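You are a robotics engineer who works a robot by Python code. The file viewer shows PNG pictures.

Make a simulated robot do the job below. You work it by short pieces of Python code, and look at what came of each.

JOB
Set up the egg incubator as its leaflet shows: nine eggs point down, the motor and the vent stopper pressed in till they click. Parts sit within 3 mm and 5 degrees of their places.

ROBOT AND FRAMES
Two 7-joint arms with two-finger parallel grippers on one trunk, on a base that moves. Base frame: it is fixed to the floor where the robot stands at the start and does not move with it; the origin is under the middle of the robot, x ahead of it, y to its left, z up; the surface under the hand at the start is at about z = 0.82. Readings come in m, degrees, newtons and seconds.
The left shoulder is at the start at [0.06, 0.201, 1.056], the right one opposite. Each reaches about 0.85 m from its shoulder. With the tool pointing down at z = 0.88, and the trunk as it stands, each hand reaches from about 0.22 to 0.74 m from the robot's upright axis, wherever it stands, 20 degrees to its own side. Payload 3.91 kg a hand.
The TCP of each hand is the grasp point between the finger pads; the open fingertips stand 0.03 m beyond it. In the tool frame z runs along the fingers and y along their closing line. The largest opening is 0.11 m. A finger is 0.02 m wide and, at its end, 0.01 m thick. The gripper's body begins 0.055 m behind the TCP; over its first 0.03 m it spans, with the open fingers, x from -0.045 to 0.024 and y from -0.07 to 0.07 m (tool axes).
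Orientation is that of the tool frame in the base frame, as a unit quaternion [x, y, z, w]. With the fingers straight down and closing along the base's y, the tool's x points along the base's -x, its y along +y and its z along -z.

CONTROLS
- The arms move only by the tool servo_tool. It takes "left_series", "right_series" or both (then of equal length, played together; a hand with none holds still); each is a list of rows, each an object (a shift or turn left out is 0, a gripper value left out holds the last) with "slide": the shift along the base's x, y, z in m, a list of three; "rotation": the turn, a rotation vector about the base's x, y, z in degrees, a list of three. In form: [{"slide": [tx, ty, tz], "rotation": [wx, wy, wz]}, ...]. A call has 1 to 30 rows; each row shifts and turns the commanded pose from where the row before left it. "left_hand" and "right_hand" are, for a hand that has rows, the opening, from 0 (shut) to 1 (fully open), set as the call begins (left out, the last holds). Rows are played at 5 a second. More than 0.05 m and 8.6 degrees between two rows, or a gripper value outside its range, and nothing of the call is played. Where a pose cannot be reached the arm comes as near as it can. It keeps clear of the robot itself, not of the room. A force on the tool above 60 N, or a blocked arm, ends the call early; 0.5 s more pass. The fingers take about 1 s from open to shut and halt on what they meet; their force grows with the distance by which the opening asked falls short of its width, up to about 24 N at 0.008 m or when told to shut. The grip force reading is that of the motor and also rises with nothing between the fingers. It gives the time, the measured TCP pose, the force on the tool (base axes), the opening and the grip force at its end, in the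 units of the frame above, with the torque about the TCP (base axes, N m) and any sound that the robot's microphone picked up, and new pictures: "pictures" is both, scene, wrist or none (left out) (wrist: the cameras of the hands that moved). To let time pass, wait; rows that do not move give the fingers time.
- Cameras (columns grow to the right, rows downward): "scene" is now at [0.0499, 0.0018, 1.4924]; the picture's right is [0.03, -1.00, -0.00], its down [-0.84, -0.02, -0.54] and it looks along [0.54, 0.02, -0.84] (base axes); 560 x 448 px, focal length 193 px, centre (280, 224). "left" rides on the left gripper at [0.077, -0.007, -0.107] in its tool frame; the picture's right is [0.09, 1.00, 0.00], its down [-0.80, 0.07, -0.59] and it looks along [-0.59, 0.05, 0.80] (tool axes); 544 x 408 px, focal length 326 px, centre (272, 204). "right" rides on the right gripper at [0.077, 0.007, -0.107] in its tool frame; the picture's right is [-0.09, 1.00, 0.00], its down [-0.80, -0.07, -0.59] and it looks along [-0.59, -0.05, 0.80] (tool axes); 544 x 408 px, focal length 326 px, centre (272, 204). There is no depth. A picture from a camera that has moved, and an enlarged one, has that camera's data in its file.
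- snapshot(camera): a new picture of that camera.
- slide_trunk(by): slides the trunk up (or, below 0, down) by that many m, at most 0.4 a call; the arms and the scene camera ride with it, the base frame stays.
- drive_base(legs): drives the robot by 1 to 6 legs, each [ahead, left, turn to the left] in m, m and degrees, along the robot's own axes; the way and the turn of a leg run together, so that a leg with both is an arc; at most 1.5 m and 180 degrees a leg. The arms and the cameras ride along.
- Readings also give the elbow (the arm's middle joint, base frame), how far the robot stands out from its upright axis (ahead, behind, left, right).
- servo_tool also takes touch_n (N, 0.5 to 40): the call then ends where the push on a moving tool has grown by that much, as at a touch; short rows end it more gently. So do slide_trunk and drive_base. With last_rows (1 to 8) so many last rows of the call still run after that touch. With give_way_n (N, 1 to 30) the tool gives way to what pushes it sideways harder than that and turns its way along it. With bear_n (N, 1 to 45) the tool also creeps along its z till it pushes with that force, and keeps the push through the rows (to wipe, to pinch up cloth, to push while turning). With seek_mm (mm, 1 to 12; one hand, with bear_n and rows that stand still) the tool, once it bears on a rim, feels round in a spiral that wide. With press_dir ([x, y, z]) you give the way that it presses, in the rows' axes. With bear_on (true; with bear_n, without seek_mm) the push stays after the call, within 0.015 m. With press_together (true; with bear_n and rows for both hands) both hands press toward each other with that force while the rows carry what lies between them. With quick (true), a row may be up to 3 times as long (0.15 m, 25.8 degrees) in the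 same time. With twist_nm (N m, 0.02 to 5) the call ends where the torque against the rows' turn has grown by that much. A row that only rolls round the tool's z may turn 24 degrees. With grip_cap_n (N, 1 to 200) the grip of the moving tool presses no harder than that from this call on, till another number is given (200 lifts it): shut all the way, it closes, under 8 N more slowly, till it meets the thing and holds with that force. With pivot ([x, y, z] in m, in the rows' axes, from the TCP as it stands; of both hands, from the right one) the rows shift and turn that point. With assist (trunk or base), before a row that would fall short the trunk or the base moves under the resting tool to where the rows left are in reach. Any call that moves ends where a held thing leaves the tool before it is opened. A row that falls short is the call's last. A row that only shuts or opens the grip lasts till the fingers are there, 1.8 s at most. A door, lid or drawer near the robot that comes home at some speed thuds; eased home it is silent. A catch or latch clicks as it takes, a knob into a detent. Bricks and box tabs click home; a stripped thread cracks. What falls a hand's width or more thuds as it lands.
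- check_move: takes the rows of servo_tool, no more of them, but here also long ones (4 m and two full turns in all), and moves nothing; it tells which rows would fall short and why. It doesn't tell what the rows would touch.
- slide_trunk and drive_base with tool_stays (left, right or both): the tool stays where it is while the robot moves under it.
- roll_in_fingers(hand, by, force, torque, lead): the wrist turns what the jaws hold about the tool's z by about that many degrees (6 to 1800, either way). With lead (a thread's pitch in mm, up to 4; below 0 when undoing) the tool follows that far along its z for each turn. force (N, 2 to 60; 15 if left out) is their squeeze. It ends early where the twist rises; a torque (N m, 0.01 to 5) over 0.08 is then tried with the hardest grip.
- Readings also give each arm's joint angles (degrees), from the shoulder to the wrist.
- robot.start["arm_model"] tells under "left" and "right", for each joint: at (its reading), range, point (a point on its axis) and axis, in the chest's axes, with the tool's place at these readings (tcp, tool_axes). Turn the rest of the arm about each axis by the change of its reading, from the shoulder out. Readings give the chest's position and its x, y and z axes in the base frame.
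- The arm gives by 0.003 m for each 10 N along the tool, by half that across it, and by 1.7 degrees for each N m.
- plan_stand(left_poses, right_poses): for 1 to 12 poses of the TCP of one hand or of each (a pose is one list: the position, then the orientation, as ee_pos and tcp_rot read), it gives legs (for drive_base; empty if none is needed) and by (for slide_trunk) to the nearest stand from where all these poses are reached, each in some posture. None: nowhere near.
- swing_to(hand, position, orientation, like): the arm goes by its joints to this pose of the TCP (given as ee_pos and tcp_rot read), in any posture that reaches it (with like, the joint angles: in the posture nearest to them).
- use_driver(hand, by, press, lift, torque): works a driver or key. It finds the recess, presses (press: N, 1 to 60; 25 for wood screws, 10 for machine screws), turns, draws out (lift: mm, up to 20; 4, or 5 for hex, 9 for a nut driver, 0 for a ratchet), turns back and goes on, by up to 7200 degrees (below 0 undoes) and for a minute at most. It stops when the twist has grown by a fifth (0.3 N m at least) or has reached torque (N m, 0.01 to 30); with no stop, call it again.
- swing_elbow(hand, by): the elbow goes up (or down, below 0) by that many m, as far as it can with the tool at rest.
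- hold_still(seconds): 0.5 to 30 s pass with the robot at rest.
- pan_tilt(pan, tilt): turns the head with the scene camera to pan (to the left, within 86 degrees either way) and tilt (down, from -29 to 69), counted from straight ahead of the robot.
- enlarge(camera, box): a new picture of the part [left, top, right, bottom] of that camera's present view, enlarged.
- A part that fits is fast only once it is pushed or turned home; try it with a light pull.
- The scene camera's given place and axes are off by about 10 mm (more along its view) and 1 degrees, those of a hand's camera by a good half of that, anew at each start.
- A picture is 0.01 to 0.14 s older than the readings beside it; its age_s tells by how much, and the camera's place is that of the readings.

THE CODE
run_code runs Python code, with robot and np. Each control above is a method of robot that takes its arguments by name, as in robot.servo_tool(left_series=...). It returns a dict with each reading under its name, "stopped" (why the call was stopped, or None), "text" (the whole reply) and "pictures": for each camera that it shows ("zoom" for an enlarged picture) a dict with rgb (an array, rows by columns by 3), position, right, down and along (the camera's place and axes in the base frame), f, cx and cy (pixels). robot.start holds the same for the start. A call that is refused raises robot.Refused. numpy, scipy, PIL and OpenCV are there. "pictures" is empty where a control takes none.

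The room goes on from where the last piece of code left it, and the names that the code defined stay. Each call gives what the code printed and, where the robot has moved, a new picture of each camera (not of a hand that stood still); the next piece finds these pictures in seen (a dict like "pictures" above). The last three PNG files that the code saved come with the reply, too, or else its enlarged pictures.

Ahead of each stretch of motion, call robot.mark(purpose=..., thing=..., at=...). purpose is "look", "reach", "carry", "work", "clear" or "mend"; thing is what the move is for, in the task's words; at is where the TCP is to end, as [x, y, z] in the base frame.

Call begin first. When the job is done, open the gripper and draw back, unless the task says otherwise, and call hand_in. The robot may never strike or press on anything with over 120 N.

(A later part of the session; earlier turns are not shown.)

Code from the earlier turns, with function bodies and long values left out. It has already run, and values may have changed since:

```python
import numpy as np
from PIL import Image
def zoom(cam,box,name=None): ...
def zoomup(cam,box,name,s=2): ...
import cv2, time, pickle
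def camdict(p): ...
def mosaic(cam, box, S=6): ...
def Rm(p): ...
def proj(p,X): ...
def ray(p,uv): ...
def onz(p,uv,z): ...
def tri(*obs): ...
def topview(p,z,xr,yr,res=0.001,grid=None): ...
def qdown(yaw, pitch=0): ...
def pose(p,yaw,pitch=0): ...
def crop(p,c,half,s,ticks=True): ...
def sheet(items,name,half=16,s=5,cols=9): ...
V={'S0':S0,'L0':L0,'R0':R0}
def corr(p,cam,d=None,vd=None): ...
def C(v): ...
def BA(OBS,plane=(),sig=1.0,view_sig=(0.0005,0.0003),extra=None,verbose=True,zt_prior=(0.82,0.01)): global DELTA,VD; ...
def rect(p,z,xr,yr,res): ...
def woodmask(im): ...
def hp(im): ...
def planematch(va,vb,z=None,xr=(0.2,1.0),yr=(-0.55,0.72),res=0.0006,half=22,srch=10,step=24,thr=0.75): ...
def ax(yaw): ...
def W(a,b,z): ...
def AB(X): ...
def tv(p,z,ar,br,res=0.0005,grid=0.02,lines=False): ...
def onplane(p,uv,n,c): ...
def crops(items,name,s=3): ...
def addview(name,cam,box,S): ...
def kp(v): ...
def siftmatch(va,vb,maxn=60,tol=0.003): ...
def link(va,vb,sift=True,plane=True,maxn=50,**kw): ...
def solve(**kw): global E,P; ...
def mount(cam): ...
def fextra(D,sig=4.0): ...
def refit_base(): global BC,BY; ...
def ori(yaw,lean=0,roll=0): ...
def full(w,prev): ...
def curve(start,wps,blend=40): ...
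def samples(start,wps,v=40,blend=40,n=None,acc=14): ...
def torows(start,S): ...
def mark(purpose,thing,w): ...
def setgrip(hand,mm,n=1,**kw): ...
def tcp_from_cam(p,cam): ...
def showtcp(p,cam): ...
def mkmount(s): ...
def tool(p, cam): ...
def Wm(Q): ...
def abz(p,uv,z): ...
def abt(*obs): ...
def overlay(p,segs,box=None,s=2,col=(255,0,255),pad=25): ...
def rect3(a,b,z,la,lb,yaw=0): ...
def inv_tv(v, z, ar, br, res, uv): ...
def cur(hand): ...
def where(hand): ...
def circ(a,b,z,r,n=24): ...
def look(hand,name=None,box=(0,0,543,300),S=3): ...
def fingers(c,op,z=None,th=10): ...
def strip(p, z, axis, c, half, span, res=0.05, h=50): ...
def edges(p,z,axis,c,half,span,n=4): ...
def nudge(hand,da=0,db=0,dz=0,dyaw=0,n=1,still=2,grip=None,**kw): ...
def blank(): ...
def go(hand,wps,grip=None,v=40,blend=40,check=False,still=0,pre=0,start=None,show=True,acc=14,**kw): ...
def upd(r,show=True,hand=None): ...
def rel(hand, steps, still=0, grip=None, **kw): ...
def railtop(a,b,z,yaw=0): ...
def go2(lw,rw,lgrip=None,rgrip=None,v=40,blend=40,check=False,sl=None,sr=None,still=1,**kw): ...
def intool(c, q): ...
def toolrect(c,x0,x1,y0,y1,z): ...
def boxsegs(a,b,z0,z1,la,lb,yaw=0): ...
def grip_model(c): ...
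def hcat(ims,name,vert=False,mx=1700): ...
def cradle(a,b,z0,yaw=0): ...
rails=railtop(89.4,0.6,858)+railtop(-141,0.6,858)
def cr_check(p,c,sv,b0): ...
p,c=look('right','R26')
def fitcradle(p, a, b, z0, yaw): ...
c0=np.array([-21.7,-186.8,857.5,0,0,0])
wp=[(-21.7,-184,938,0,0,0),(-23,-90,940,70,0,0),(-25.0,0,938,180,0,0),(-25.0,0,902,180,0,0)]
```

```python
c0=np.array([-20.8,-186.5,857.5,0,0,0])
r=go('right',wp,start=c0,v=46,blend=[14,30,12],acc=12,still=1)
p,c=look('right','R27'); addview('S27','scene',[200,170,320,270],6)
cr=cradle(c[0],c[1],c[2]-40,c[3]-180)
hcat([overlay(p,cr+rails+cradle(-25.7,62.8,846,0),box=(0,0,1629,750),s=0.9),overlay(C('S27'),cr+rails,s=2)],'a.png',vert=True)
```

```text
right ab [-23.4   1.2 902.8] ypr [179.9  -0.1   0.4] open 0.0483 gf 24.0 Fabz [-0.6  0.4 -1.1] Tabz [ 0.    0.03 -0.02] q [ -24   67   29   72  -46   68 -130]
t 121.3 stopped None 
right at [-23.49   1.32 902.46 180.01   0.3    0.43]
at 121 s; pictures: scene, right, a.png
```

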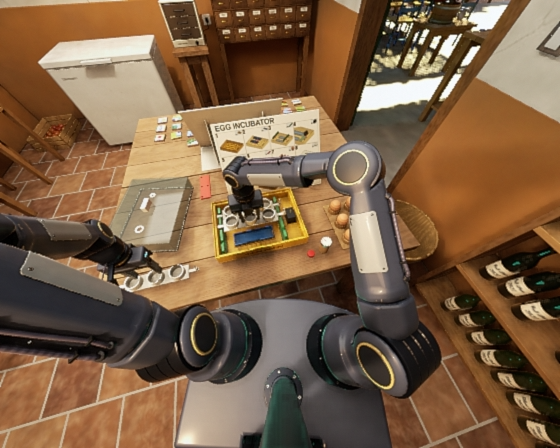

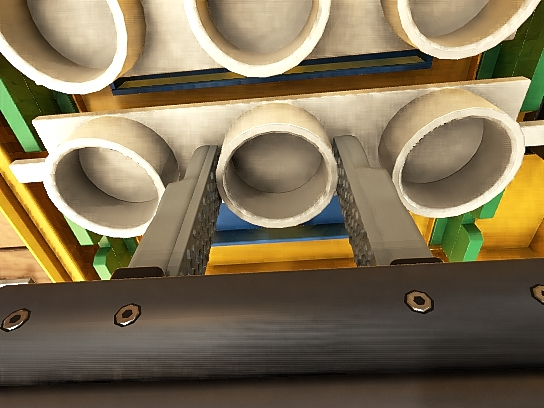

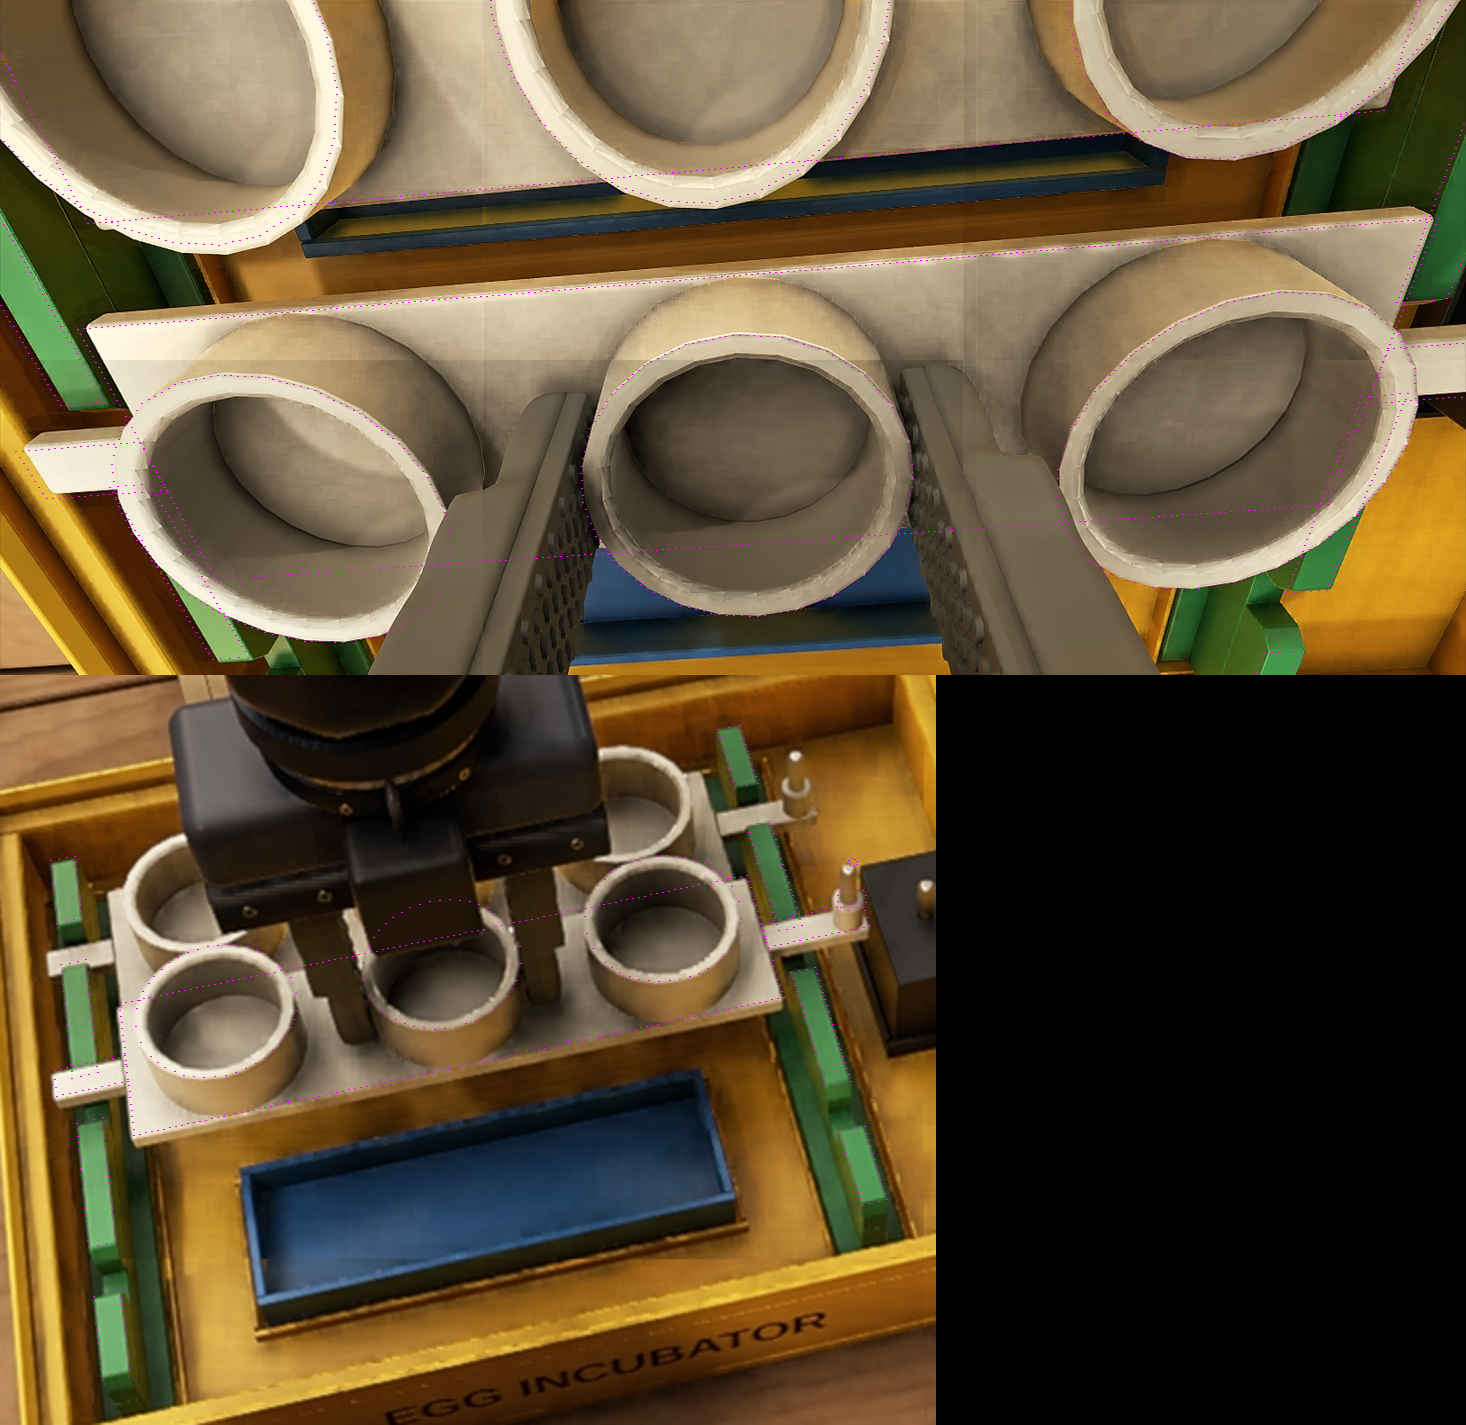

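```python
def sc_cr(sv,z,a0,b0):
    s=C(sv); L=edges(s,z,'a',a0-102.5,4,(b0-23,b0-10),1); R=edges(s,z,'a',a0+102.5,4,(b0-23,b0-10),1)
    print('scene centre',round((L[0][0]+R[0][0])/2,1),L,R,'rail L',edges(s,858,'a',-141,7,(-40,-20),2),'front',edges(s,z,'b',b0-25,3,(a0-95,a0-80),2),edges(s,z,'b',b0-25,3,(a0+80,a0+95),2))
    return (L[0][0]+R[0][0])/2
a_now=sc_cr('S27',c[2]-34,c[0],c[1])
print('hand tooth ends',edges(p,858,'b',9.2,3,(-143,-139),2),edges(p,858,'b',9.2,3,(87,90),2),'plate back',edges(p,c[2]-34,'b',c[1]+25,3,(c[0]-98,c[0]-90),2),edges(p,c[2]-34,'b',c[1]+25,3,(c[0]+90,c[0]+98),2))
st=c.copy(); tg=[c[0]+(-25.7-a_now),0.4,c[2]-1.5,180,0,0]
S=np.array([tg]+[[tg[0],tg[1],z,180,0,0] for z in(897,893,890,888,886.5,885,883.5)])
r=upd(robot.servo_tool(right_series=torows(st,S),touch_n=4),True,'right')
p,c=look('right','R28'); addview('S28','scene',[200,170,320,270],6)
sc_cr('S28',c[2]-34,c[0],c[1])
overlay(C('S28'),cradle(-25.7,0.6,846,0)+cradle(-25.7,62.8,846,0)[-2:]+rails,s=2,box=(20,150,600,480)).save('a.png')
```

```text
scene centre -24.1 [(-126.8, 193)] [(78.5, -139)] rail L [(-144.8, 123), (-136.9, -99)] front [(-25.3, 69), (-21.6, -12)] [(-26.5, -12), (-25.3, 21)]
hand tooth ends [(7.6, 43), (8.6, 70)] [(8.6, 155), (9.3, -161)] plate back [(26.9, -165), (28.4, -450)] [(27.0, -111), (28.4, -382)]
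right ab [-25.    1.2 887.8] ypr [179.9  -0.2   0.3] open 0.0483 gf 23.8 Fabz [-0.5  0.6  0.3] Tabz [ 0.   -0.12  0.01] q [ -24   68   28   72  -46   66 -130]
t 123.6 stopped stopped in row 8 (right hand): the force on the tool changed by as much as was asked; the commanded pose now lies on the row's line, as far along as the tool got 
right at [-24.96  -0.34 886.61 179.94   0.1    0.23]
scene centre -24.8 [(-127.5, 187)] [(77.9, -119)] rail L [(-144.8, 124), (-136.9, -101)] front [(-28.1, 63), (-25.2, 74)] [(-28.1, 44), (-25.6, 21)]
at 124 s; pictures: scene, right, a.png
```

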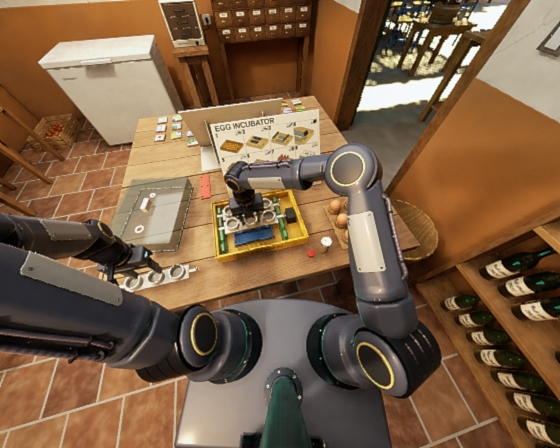

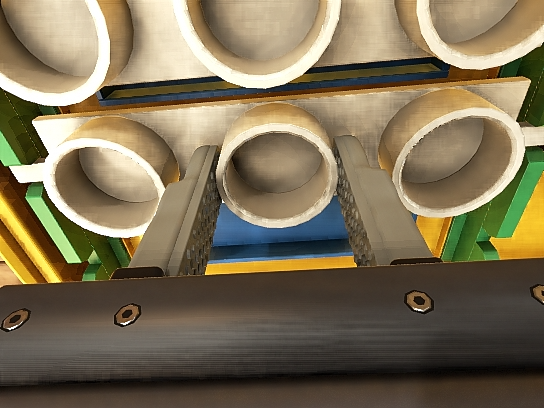

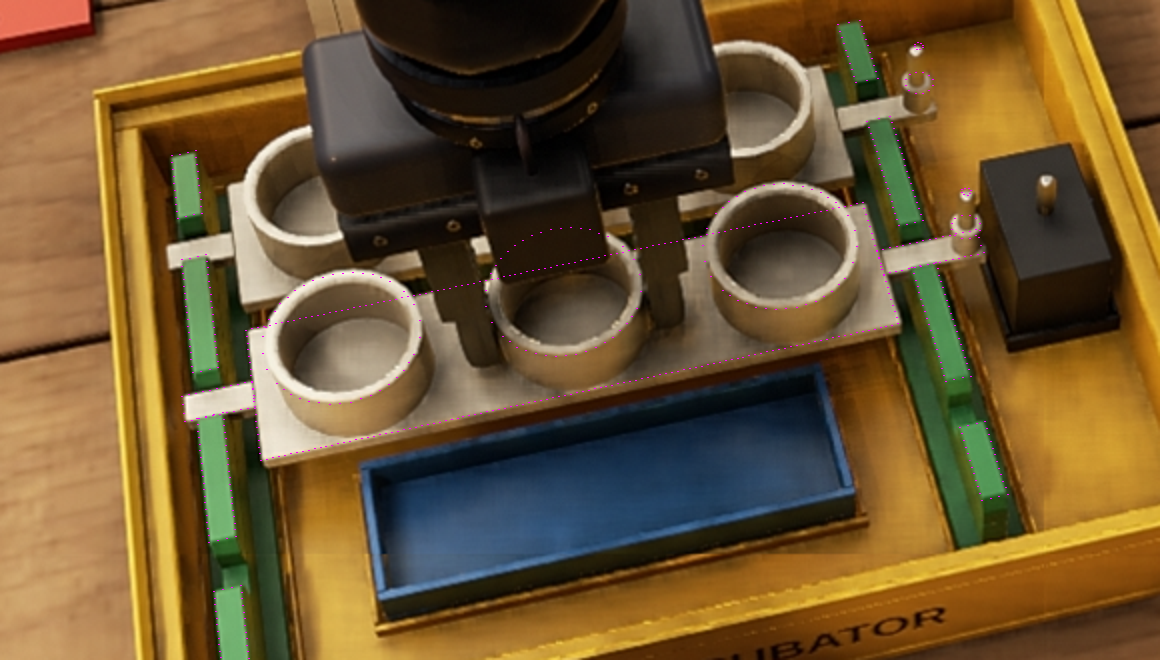

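```python
def tipfind(p,a,b,z,r=5):
    uv=proj(p,Wm((a,b,z)))[0]; k=int(r*p['f']/np.linalg.norm(Wm((a,b,z))[0]-p['position'])/1e3)+1
    x0,y0=int(uv[0])-k,int(uv[1])-k; g=p['rgb'][y0:y0+2*k+1,x0:x0+2*k+1].astype(float).min(2)
    g=cv2.GaussianBlur(g,(0,0),0.7); m=np.clip(g-(g.max()-0.25*(g.max()-np.median(g))),0,None); yy,xx=np.mgrid[:g.shape[0],:g.shape[1]]
    q=(x0+0.5+(m*xx).sum()/m.sum(),y0+0.5+(m*yy).sum()/m.sum()); return abz(p,q,z).round(1)
s=C('S28')
print(tipfind(s,105.8,62.8,880.5,4),tipfind(s,106,0.6,880.5,4),tipfind(s,133,0.6,880,4))
# eggs: rims of the carton's cups and the eggs' outlines
def egg(a,b,zw,r=21,top=24,bot=33):
    return [circ(a,b,zw,r)]+[circ(a,b,zw+top*s_,r*np.sqrt(1-s_*s_)) for s_ in(0.6,0.9)]
hcat([tv(C(v),0.862,(0.28,0.51),(-0.19,0.04),0.0004,0.01) for v in('S17','S1','R0')],'a.png')
```

```text
[104.5  61.6 880.5] [105.4  -0.7 880.5] [131.8  -0.7 880. ]
at 124 s; pictures: a.png
```

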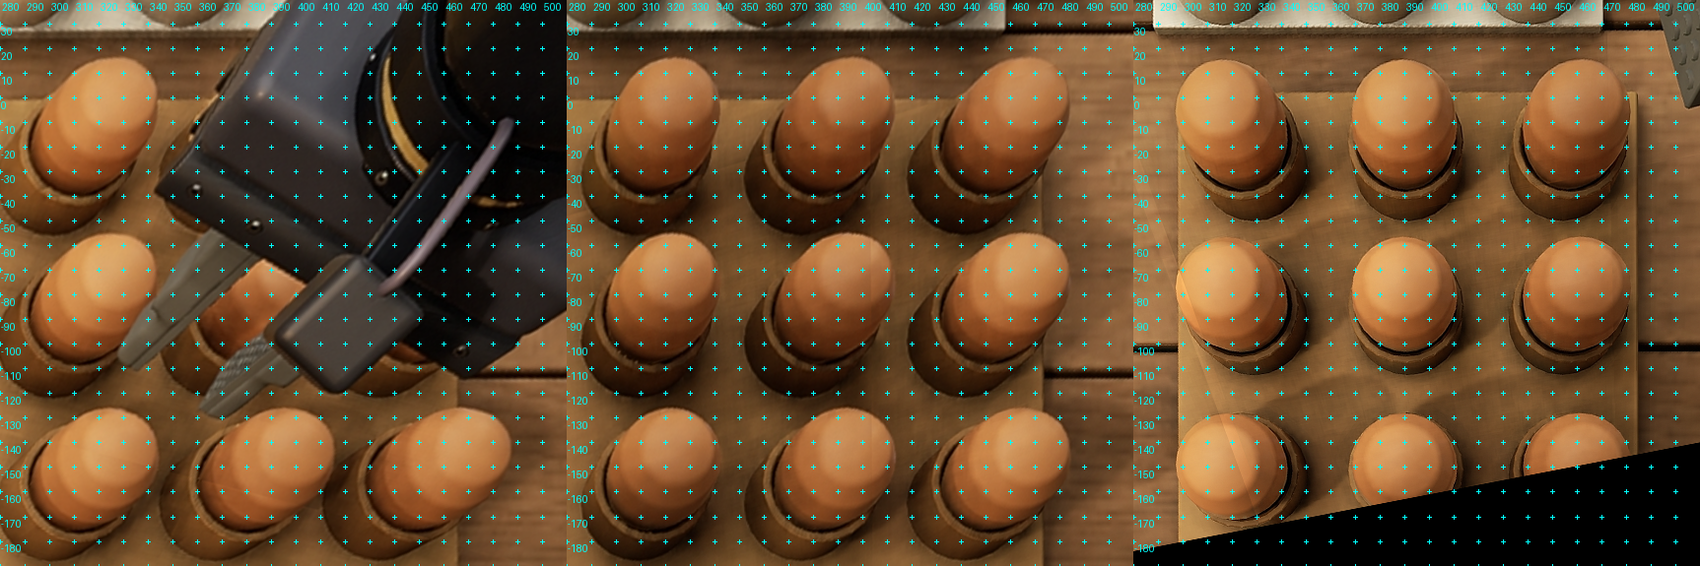

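```python
mark('clear','egg cradle',(-25.5,0.4,945))
r=rel('right',[(-0.6,0,-0.6)],still=2)
r=setgrip('right',58)
pl=C('L23'); fitcradle(pl,-374,-127.5,817.5,0); sl=tool(pl,'left'); print(sl)
mark('reach','egg cradle',(-374.2,-127.2,857.5))
rw=[(-25.5,0.4,950,180,0,0),(322,-10,955,0,0,0),(322,-10,930,0,0,0)]; lw=[(-374.2,-127.2,880,0,0,0),(-374.2,-127.2,857.5,0,0,0)]
sr=np.array([-25.5,0.4,886.5,180,0,0])
go2(lw,rw,sl=sl,sr=sr,check=True,v=46,blend=(10,[18,12]))
r=go2(lw,rw,sl=sl,sr=sr,v=46,blend=(10,[18,12]))
p,c=look('left','L29'); pr_,cr_=look('right','R29'); addview('S29','scene',[90,160,420,320],6)
fitcradle(p,-374,-127.5,817.5,0)
s=C('S29'); print(tipfind(s,105.8,62.8,880.5,4),tipfind(s,106,0.6,880.5,4),tipfind(s,133,0.6,880,4))
hcat([overlay(p,cradle(-374.2,-127.2,817.5,0),box=(0,200,1629,750),s=0.8),Image.fromarray(pr_['rgb']).crop((0,0,1629,800)).resize((1303,640))],'a.png',vert=True)
```

```text
right ab [-25.4   1.2 887.6] ypr [180.   -0.2   0.3] open 0.0483 gf 23.6 Fabz [ 0.5 -0.   1.8] Tabz [ 0.02 -0.22  0.  ] q [ -24   68   28   72  -46   67 -129]
t 124.3 stopped None 
right ab [-25.5   1.4 886.4] ypr [180.   -0.   -0.1] open 0.0581 gf 0.1 Fabz [ 0.2 -0.6  1. ] Tabz [-0.02 -0.01  0.  ] q [ -24   68   28   72  -46   66 -130]
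t 125.1 stopped None 
plate ends [(-477.2, 311)] [(-271.9, -300)] front [(-153.0, 88), (-151.7, 236)] [(-153.3, 85), (-152.0, 154)]
[-375.004  -127.5701  905.9729   -0.0911   -0.3325    0.1437]
26 every row is in reach
left ab [-374.3 -126.5  859.2] ypr [-0.1  0.1 -0. ] open 0.0623 gf 0.1 Fabz [-0.1  0.4  0. ] Tabz [ 0.01 -0.02  0.  ] q [ 21  17 -33 125  -7  25 -30]
right ab [323.   -9.4 927.8] ypr [-0.1  0.5 -0.4] open 0.0581 gf 0.0 Fabz [-0.7 -0.5  0.2] Tabz [ 0.02  0.01 -0.02] q [-10  44 -10  81 -16  58  -5]
t 130.9 stopped None 
left at [-376.22 -127.31  857.9    -0.1     0.07    0.04]
right at [322.64  -9.92 927.4   -0.11  -0.48  -0.32]
plate ends [(-478.7, 361)] [(-273.7, -363)] front [(-154.2, 108), (-152.4, 205)] [(-152.5, 164), (-152.0, 100)]
[104.1  61.  880.5] [104.8  -0.5 880.5] [131.8  -0.7 880. ]
at 131 s; pictures: scene, right, left, a.png
```

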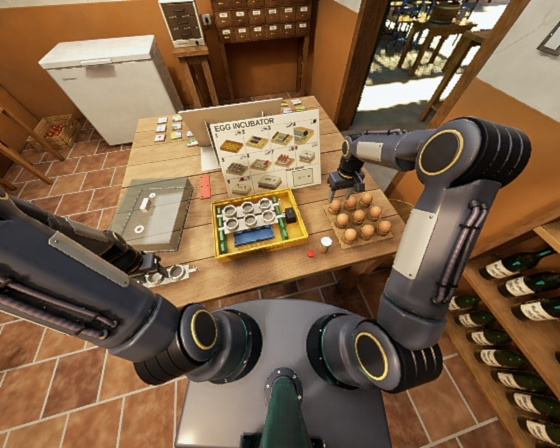

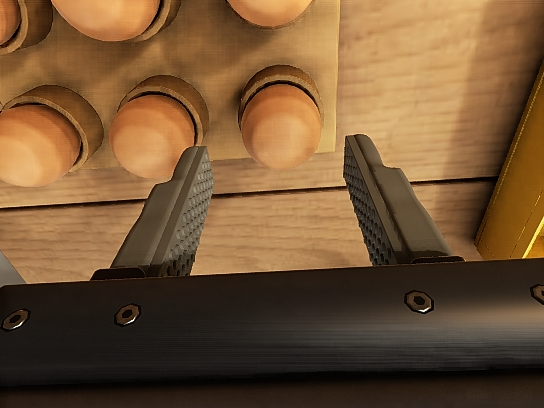

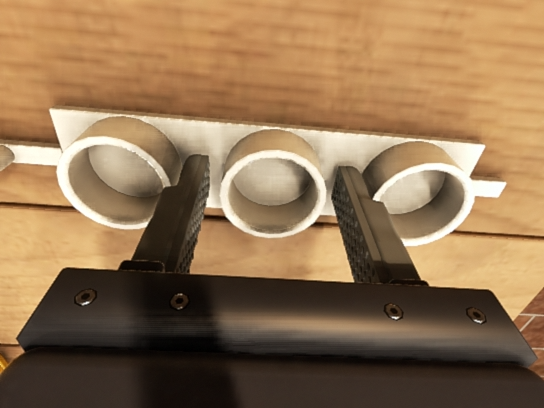

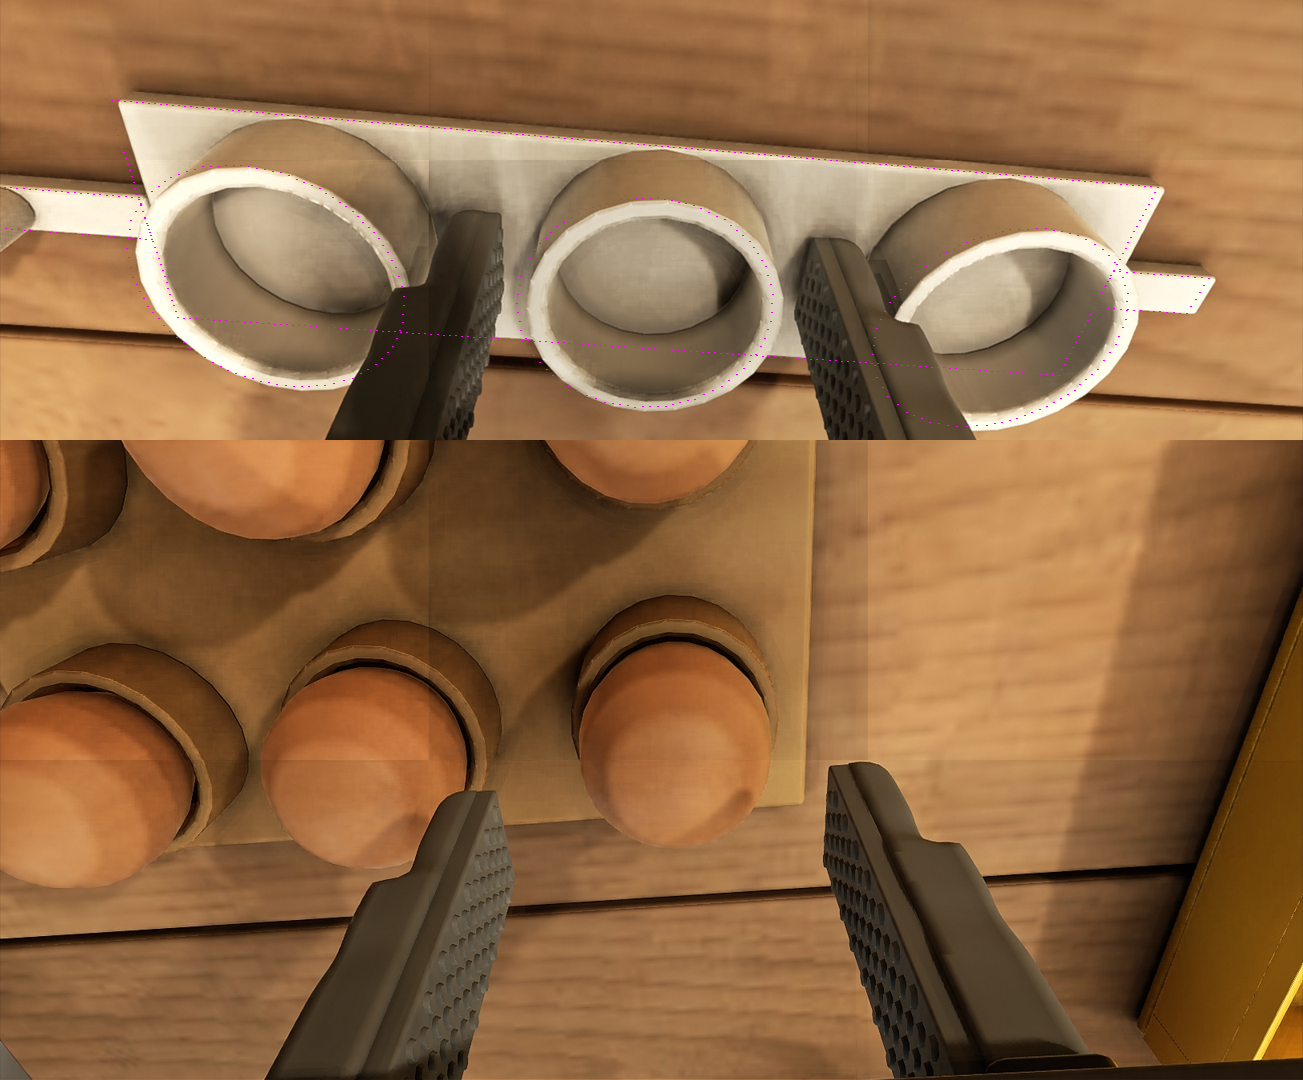

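```python
r=setgrip('left',0)
c0=np.array([-374.7,-127.2,858,-0.1,0,0])
mark('carry','egg cradle',(-25.9,-61.6,886.5))
wp=[(-374,-127,936,0,0,0),(-26.3,-61.8,936,0,0,0),(-26.3,-61.8,902,0,0,0)]
r=go('left',wp,start=c0,v=38,blend=[25,16],acc=9,still=1)
p,c=look('left','L30'); addview('S30','scene',[200,170,320,280],6)
cr=cradle(c[0],c[1],c[2]-40.3,c[3])
a_now=sc_cr('S30',c[2]-34.3,c[0],c[1])
print('hand tooth ends',edges(p,858,'b',-70.2,3,(-143,-139),2),edges(p,858,'b',-70.2,3,(87,90),2),'plate front',edges(p,c[2]-34.3,'b',c[1]-25,3,(c[0]-98,c[0]-90),2),edges(p,c[2]-34.3,'b',c[1]-25,3,(c[0]+90,c[0]+98),2))
hcat([overlay(p,cr+rails+cradle(-25.7,0.6,846,0),box=(0,100,1629,750),s=0.8),overlay(C('S30'),cr+rails,s=2,box=(20,280,620,600))],'a.png',vert=True)
```

```text
left ab [-373.7 -126.3  858.2] ypr [ 0.   0.2 -0.1] open 0.0481 gf 23.4 Fabz [ 0.  -0.1  0.1] Tabz [ 0.   -0.01 -0.05] q [ 21  17 -33 125  -7  25 -30]
t 132.0 stopped None 
left ab [-24.9 -61.1 902. ] ypr [ 0.   0.1 -0.1] open 0.0481 gf 24.0 Fabz [-0.7 -0.9 -1. ] Tabz [-0.01  0.01  0.01] q [-25  34 -12 114 -20  40  47]
t 136.3 stopped None 
left at [-25.6  -63.22 901.47   0.07  -0.18   0.08]
scene centre -25.9 [(-128.9, 213)] [(77.1, -110)] rail L [(-144.9, 117), (-137.1, -77)] front [(-90.4, 45), (-87.8, 79)] [(-90.2, 56), (-86.5, 24)]
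hand tooth ends [(-71.3, -31), (-70.3, -62)] [(-70.1, 173)] plate front [(-90.0, 304), (-88.1, 147)] [(-89.6, 227), (-87.1, 82)]
at 136 s; pictures: scene, left, a.png
```

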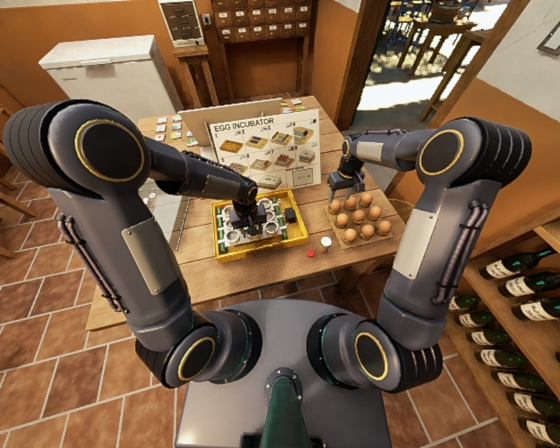

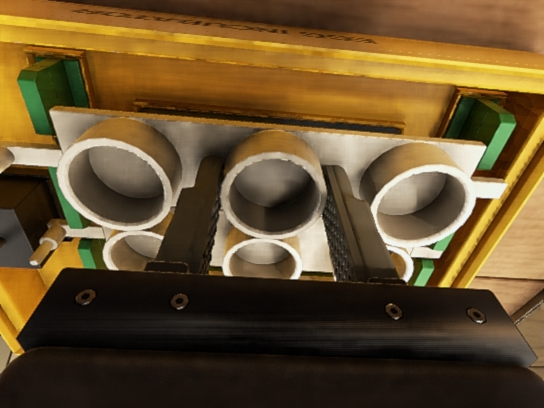

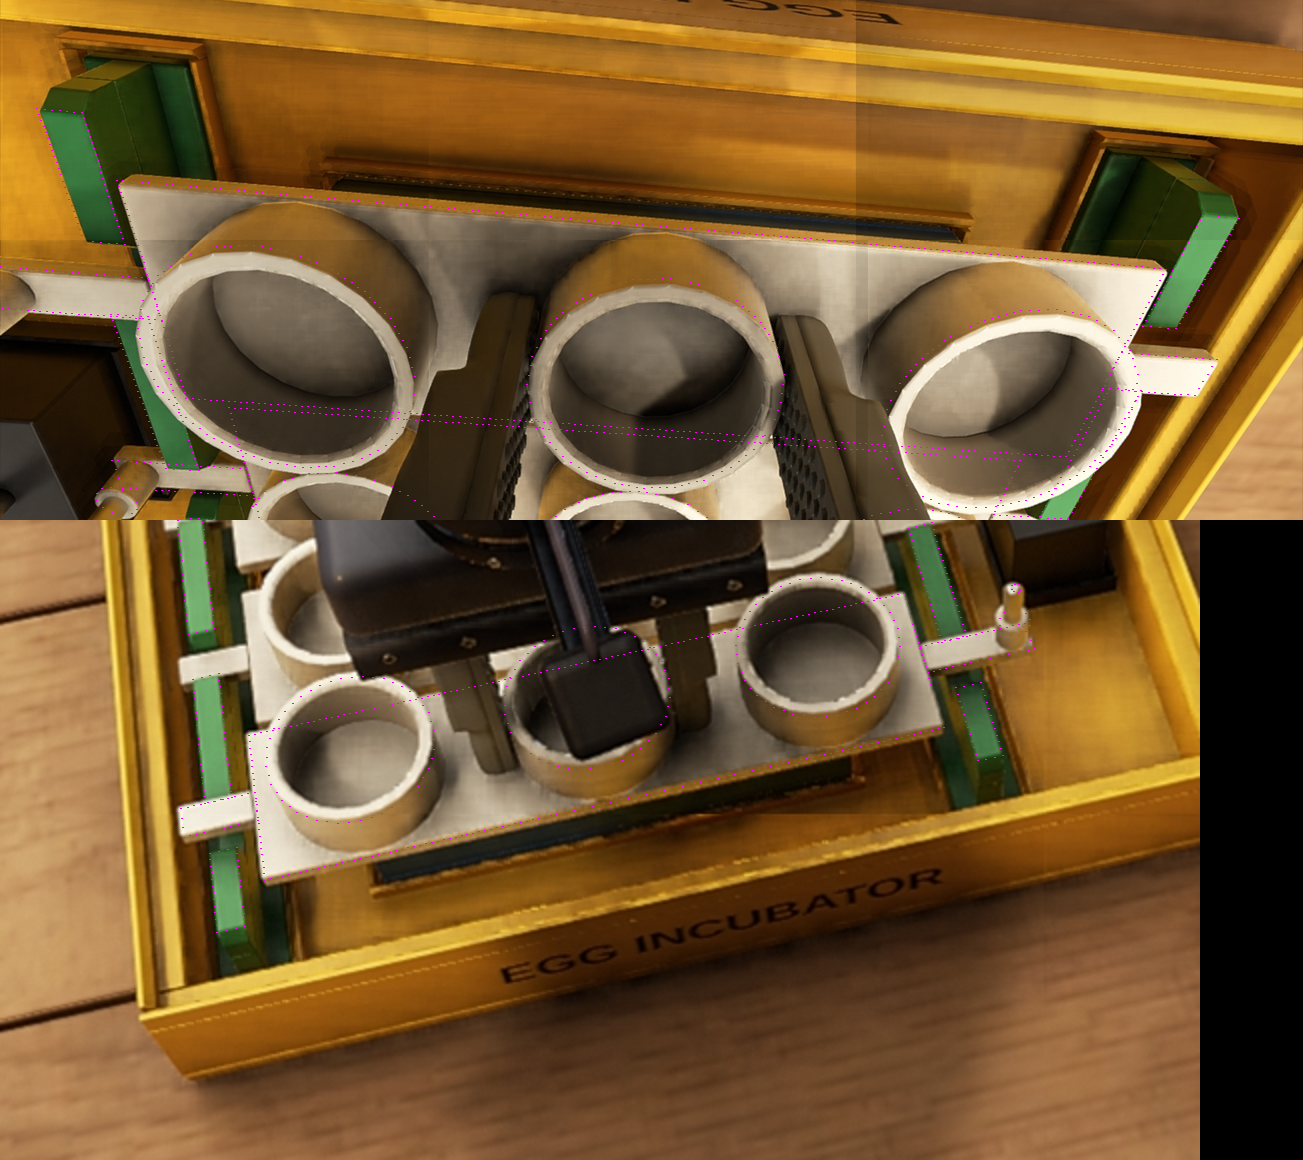

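```python
r=rel('left',[(0,1.0,-1.5,-0.15),(0,0,-4),(0,0,-4),(0,0,-3),(0,0,-2),(0,0,-1.5),(0,0,-1.5),(0,0,-1.5)],touch_n=4)
p,c=look('left','L31'); addview('S31','scene',[200,170,320,280],6)
sc_cr('S31',c[2]-34.3,c[0],c[1]); print(tipfind(C('S31'),106,-61.6,880.5,4))
overlay(C('S31'),cradle(-25.7,-61.6,846,0)+rails,s=2,box=(20,280,620,600)).save('a.png')
```

```text
left ab [-25.1 -59.1 885. ] ypr [ 0.1  0.1 -0.1] open 0.0481 gf 23.7 Fabz [-0.  -0.2 -0.6] Tabz [-0.   -0.02 -0.01] q [-24  36 -12 114 -21  37  47]
t 138.5 stopped stopped in row 8 (left hand): the force on the tool changed by as much as was asked; the commanded pose now lies on the row's line, as far along as the tool got 
left at [-25.53 -61.86 884.31   0.01  -0.14  -0.05]
scene centre -25.8 [(-128.9, 191)] [(77.3, -112)] rail L [(-144.8, 120), (-137.0, -87)] front [(-88.4, 47), (-85.8, 81)] [(-88.1, 54), (-84.6, 29)]
[104.8 -61.5 880.5]
at 138 s; pictures: scene, left, a.png
```

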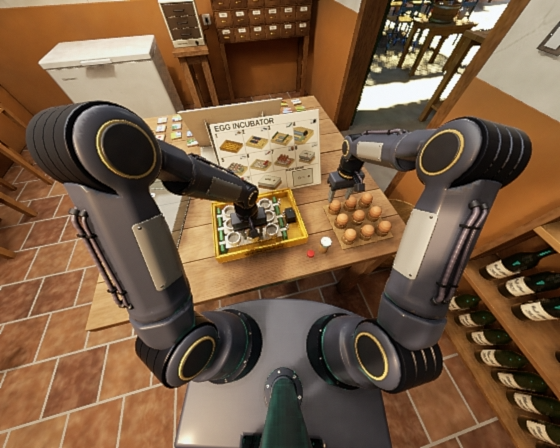

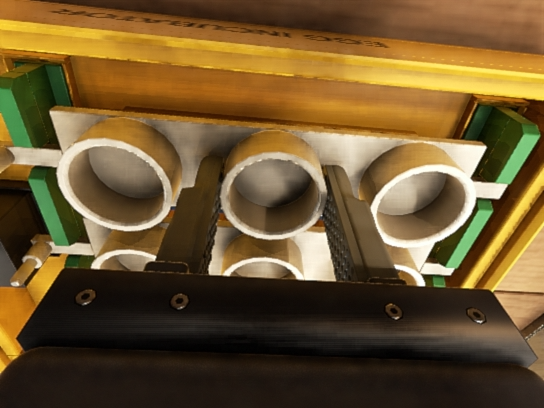

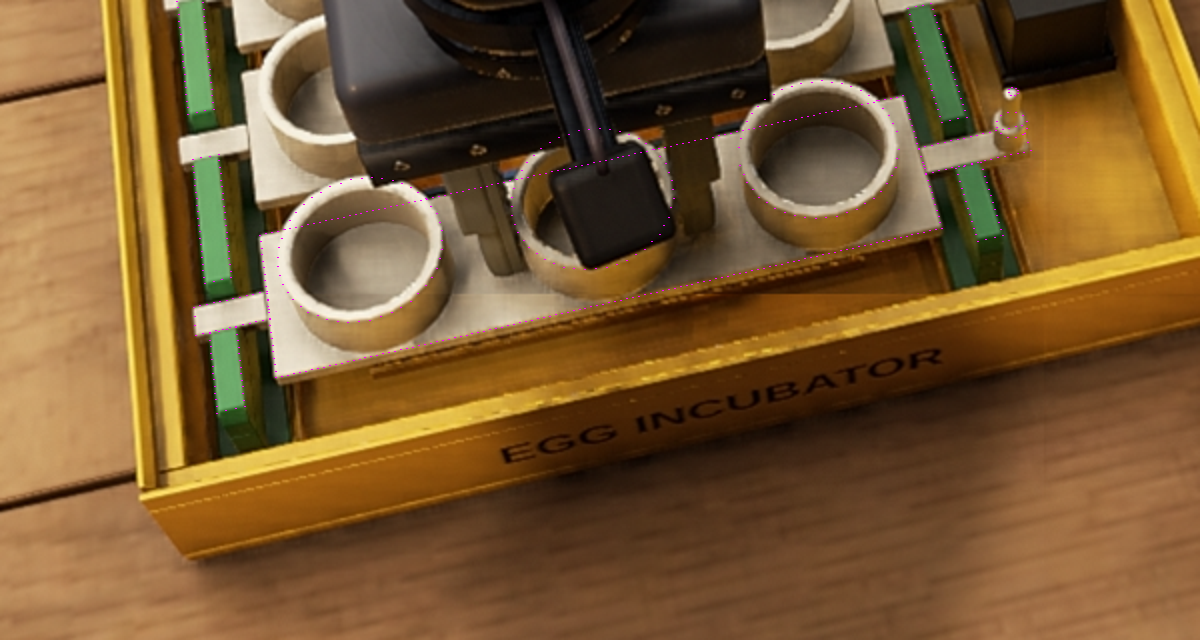

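```python
im1=Image.fromarray(V['S29']['rgb']).crop((80,60,660,600)).resize((870,810),Image.BICUBIC)
im2=Image.fromarray(V['S10']['rgb']).crop((240,200,820,680)).resize((870,720),Image.BICUBIC)
hcat([im1,im2],'a.png',mx=1800)
```

```text
at 138 s; pictures: a.png
```

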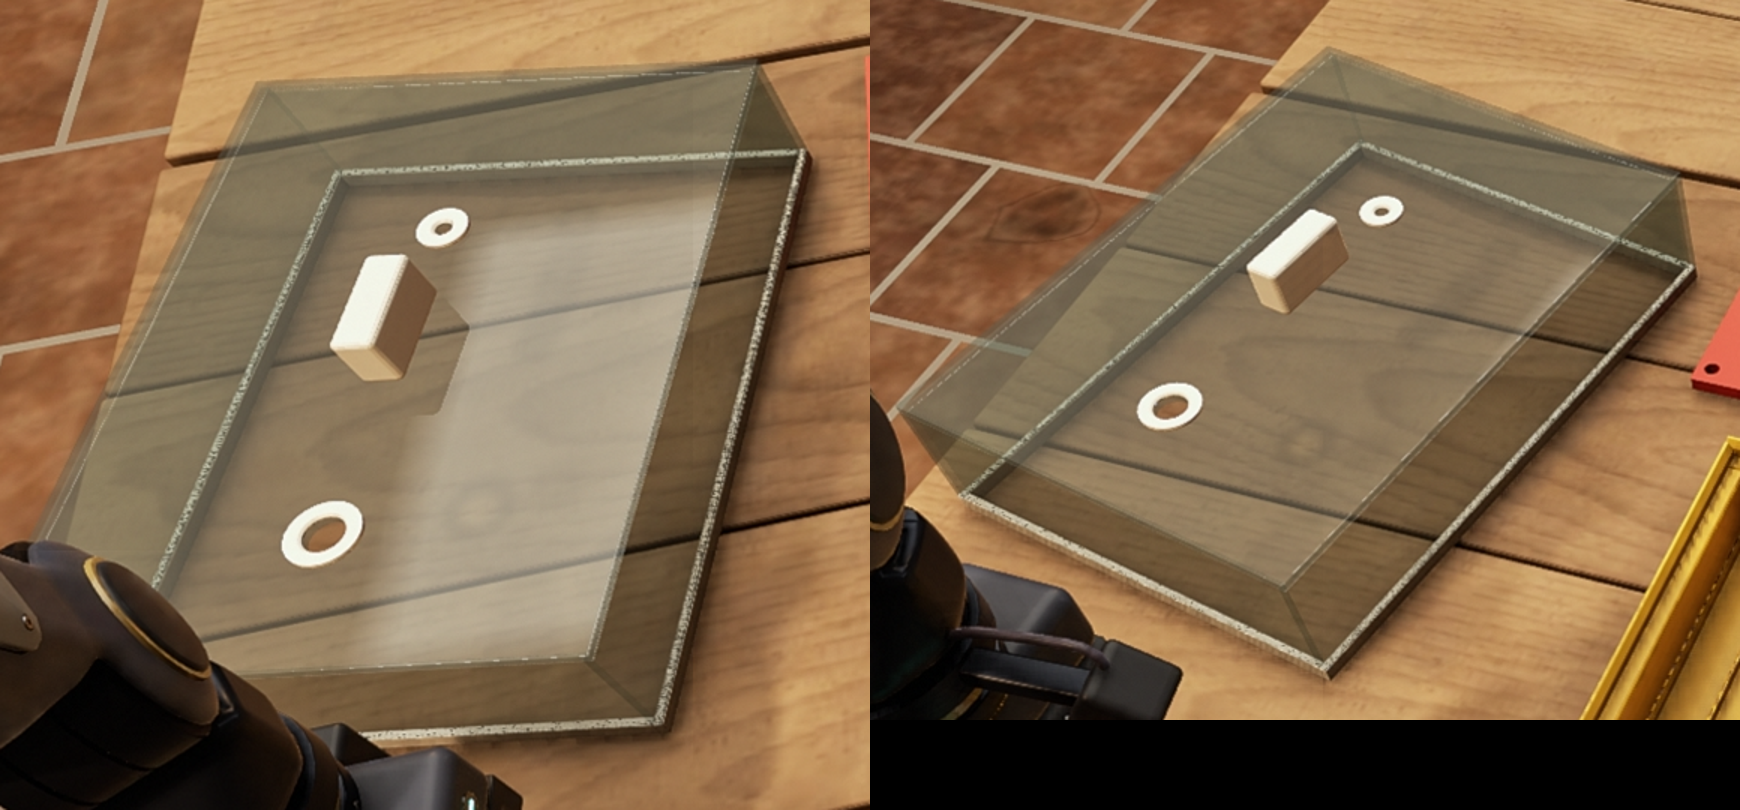

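```python
A=lambda u,v:(C('S29'),(80+u/1.5,60+v/1.5)); B=lambda u,v:(C('S10'),(240+(u-870)/1.5,200+v/1.5))
pts={'topBR':((758,62),(1680,172)),'topBL':((257,81),(1327,46)),'topFR':((592,660),(1284,592)),'botFR':((670,737),(1329,681)),'botBR':((812,160),(1696,276)),
'ventring':((322.5,534),(1169.5,405.5)),'thermring':((442,228),(1381.5,211)),'knobFL':((331,346),(1247,270)),'knobFR':((373,349),(1272,279)),'knobBR':((406,256),(1336,215)),'knobBL':((367,256),(1313,209)),'knobFRbot':((403,378),(1286,314))}
LID={}
for k,(a,b) in pts.items(): LID[k],e=abt(A(*a),B(*b)); print(k,LID[k],e)
print('topFL',abz(*B(895,409),LID['topBR'][2]).round(1),'botFL',abz(*B(962,503),817.5).round(1),'botFR',abz(*B(1329,681),817.5).round(1),abz(*A(670,737),817.5).round(1),'botBR',abz(*A(812,160),817.5).round(1))
```

```text
topBR [-251.8  277.9  887.2] [0.72 0.72]
topBL [-481.1  318.5  891.3] [0.15 0.15]
topFR [-313.   -37.1  883.9] [0.37 0.37]
botFR [-313.2  -38.   817.6] [0.75 0.75]
botBR [-251.5  276.6  819.9] [0.3 0.3]
ventring [-417.6   44.8  889.8] [0.08 0.08]
thermring [-388.7  203.8  887.7] [0.01 0.01]
knobFL [-411.   121.2  911.7] [1. 1.]
knobFR [-393.1  115.   913.9] [0.36 0.36]
knobBR [-386.5  166.   912.9] [1.15 1.15]
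knobBL [-406.9  175.8  905.9] [0.04 0.04]
knobFRbot [-392.1  113.8  894.2] [0.12 0.12]
topFL [-544.6    6.3  887.2] botFL [-548.9    9.4  817.5] botFR [-313.5  -37.1  817.5] [-313.1  -38.8  817.5] botBR [-252.3  278.8  817.5]
at 138 s; pictures: none, as the robot has not moved
```

```python
mark('clear','egg cradle',(-25.7,-61.6,945))
r=setgrip('left',57)
c0=np.array([-25.6,-61.4,885,0,0,0])
mark('reach','link',(-199.35,256,848.8))
wp=[(-25.6,-61.4,950,0,0,0),(-199.3,130,945,0,0,0),(-199.3,256,925,0,0,0),(-199.3,256,872,0,0,0)]
go('left',wp,start=c0,check=True)
r=go('left',wp,start=c0,v=42,blend=[26,60,25],still=1)
p,c=look('left','L32'); addview('S32','scene',[170,150,420,320],6)
s=C('S32'); print([tipfind(s,106,b,880.5,4).tolist() for b in(62.8,0.6,-61.6)],tipfind(s,133,0.6,880,4))
def linkm(a,b,z,yaw=0):
    t=np.radians(yaw); R=np.array([[np.cos(t),-np.sin(t)],[np.sin(t),np.cos(t)]]); o=lambda x,y=0:R@[x,y]+[a,b]
    return [rect3(a,b,z,45.3,145,yaw)]+[circ(*o(x,y),z,4.15,12) for x,y in[(-14.35,-62.25),(-14.35,0),(-14.35,62.25),(12.75,0)]]
print('link L',edges(p,823.5,'a',-222,4,(200,230),1),'R',edges(p,823.5,'a',-176.7,4,(200,230),1),'F',edges(p,823.5,'b',196.8,4,(-215,-185),2))
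overlay(p,linkm(-199.35,269.3,823.5)+fingers(c,57,823.5),box=(400,0,1300,850),s=0.8).save('a.png')
```

```text
left ab [-25.  -60.1 884.7] ypr [ 0.1  0.1 -0.1] open 0.0573 gf 0.1 Fabz [0.  0.1 0.1] Tabz [0.03 0.02 0.  ] q [-24  36 -12 114 -21  37  47]
t 139.3 stopped None 
15 rows: every row is in reach
left ab [-198.3  256.7  873.1] ypr [ 0.1  0.2 -0.1] open 0.0573 gf 0.2 Fabz [ 0.4 -0.3 -0.2] Tabz [ 0.01 -0.01  0.  ] q [ 12  67 -10  33 -10  75   3]
t 143.3 stopped None 
left at [-197.19  254.86  872.27   -0.08   -0.25   -0.  ]
[[104.2, 61.2, 880.5], [104.7, -0.8, 880.5], [104.8, -61.9, 880.5]] [131.9  -0.9 880. ]
link L [(-220.0, 95)] R [(-174.6, -207)] F [(196.6, 170)]
at 143 s; pictures: scene, left, a.png
```

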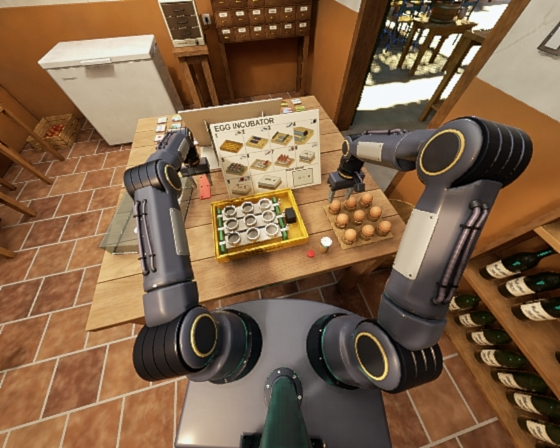

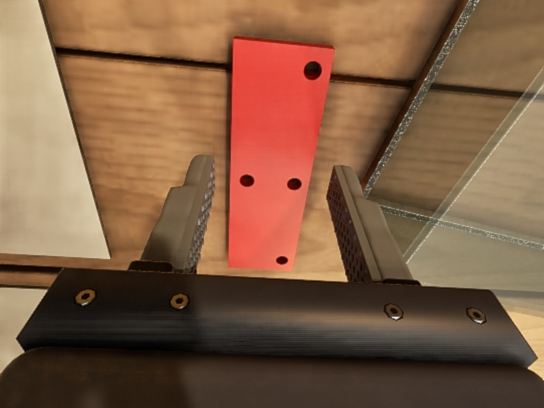

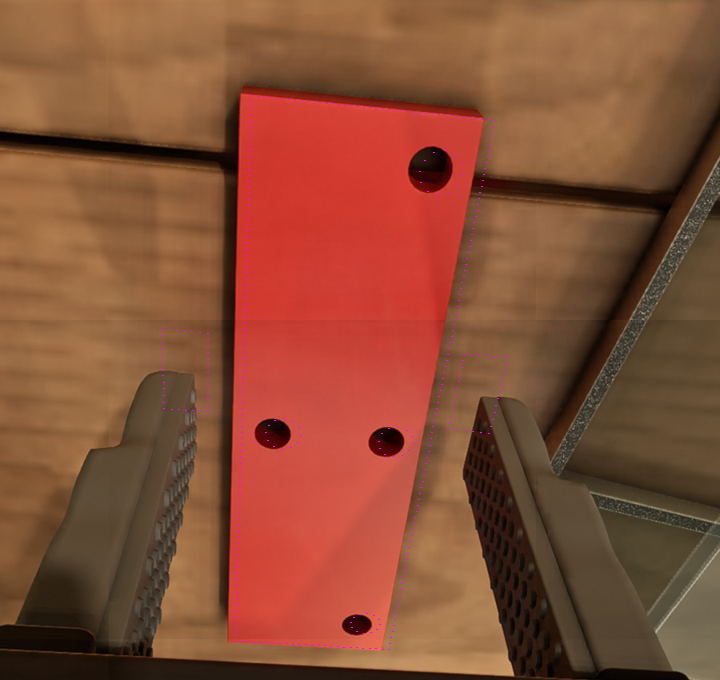

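```python
r=rel('left',[(0,2,-6),(0,2,-6),(0,0,-5),(0,0,-3),(0,0,-2),(0,0,-1.5)],still=1,touch_n=3)
p,c=look('left','L33')
def holes(p,zs,seeds):
    out=[]
    for a,b in seeds:
        uv=proj(p,Wm((a,b,zs)))[0]; k=int(8*p['f']/np.linalg.norm(Wm((a,b,zs))[0]-p['position'])/1e3)
        q=np.array([[a+x,b+y,zs] for y in np.arange(-7,7.01,0.1) for x in np.arange(-7,7.01,0.1)]); u=proj(p,Wm(q)).astype(np.float32)-0.5
        im=cv2.remap(p['rgb'],u[:,0].reshape(141,141),u[:,1].reshape(141,141),cv2.INTER_LINEAR).astype(float)
        ref=np.median(im[np.r_[0:15,126:141]].reshape(-1,3),0); m=(np.linalg.norm(im-ref,axis=2)>60).astype(np.uint8)
        n,lab,st,cen=cv2.connectedComponentsWithStats(cv2.morphologyEx(m,cv2.MORPH_CLOSE,np.ones((5,5),np.uint8)))
        i=1+np.argmax(st[1:,4]); cn=cv2.findContours((lab==i).astype(np.uint8),cv2.RETR_EXTERNAL,cv2.CHAIN_APPROX_NONE)[0][0]
        (x,y),rr=cv2.minEnclosingCircle(cn); out.append([a-7+x/10,b-7+y/10,rr/5])
    return np.array(out)
L_,R_=edges(p,823.5,'a',c[0]-22.6,4,(215,240),1)[0][0],edges(p,823.5,'a',c[0]+22.6,4,(215,240),1)[0][0]
print(L_,R_,R_-L_); h=holes(p,823.5,[(c[0]-14.35,207.2),(c[0]-14.35,269.4),(c[0]+12.75,269.4)]); print(h.round(2),np.linalg.norm(h[0,:2]-h[1,:2]))
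blank()
```

```text
left ab [-200.5  260.8  851.3] ypr [ 0.1  0.2 -0.1] open 0.0573 gf 0.1 Fabz [-0.2 -1.3  1. ] Tabz [-0.06  0.02  0.02] q [ 13  70 -10  30 -10  75   2]
t 145.3 stopped stopped in row 7 (left hand): the force on the tool changed by as much as was asked; the commanded pose now lies on the row's line, as far along as the tool got 
left at [-200.32  259.57  849.21    0.04   -0.21   -0.05]
-220.5 -175.3 45.19999999999999
[[-212.    206.02    8.79]
 [-212.12  268.6     8.91]
 [-184.86  268.75    8.84]] 62.58161993307685
at 145 s; pictures: scene, left, z.png
```

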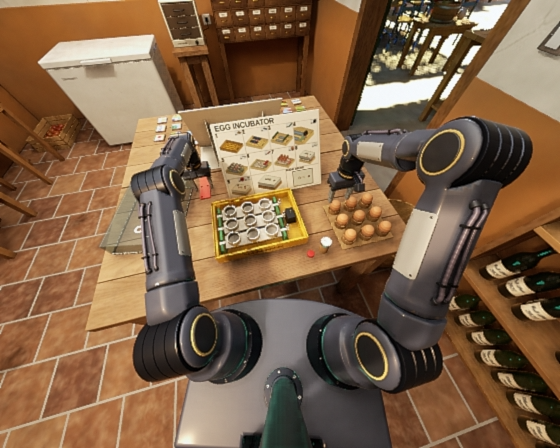

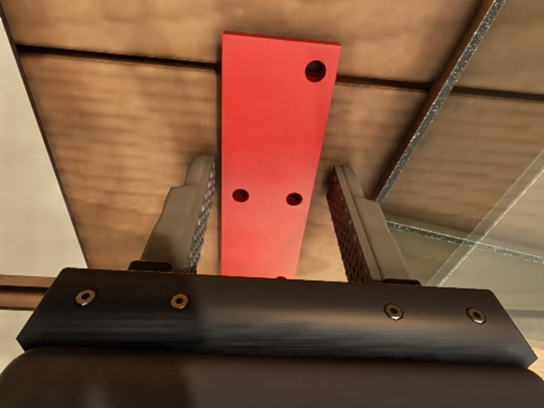

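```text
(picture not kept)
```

```python
r=setgrip('left',0,n=2)
p,c=look('left','L34')
h=holes(p,823.5,[(c[0]-14.35,207.2),(c[0]-14.35,269.4),(c[0]+12.75,269.4)]); print(h.round(2))
def totool(c,Q): return ori(*c[3:]).inv().apply(Wm(Q)-W(*(c[:3]/1e3)))*1e3
HT=totool(c,np.c_[h[:,:2],np.full(3,823.5)]); print(HT.round(2))
blank()
```

```text
left ab [-200.2  260.8  850.7] ypr [ 0.   0.5 -0.1] open 0.0439 gf 24.1 Fabz [ 0.1 -0.1  0.3] Tabz [0.03 0.03 0.03] q [ 13  70 -10  30 -10  75   2]
t 146.6 stopped None 
left at [-199.72  259.69  849.52    0.05   -0.36    0.01]
[[-214.35  205.95    8.66]
 [-214.26  268.72    8.77]
 [-186.95  268.65    8.67]]
[[ 53.56  14.67  26.36]
 [ -9.2   14.52  25.96]
 [ -9.11 -12.78  25.96]]
at 147 s; pictures: scene, left, z.png
```

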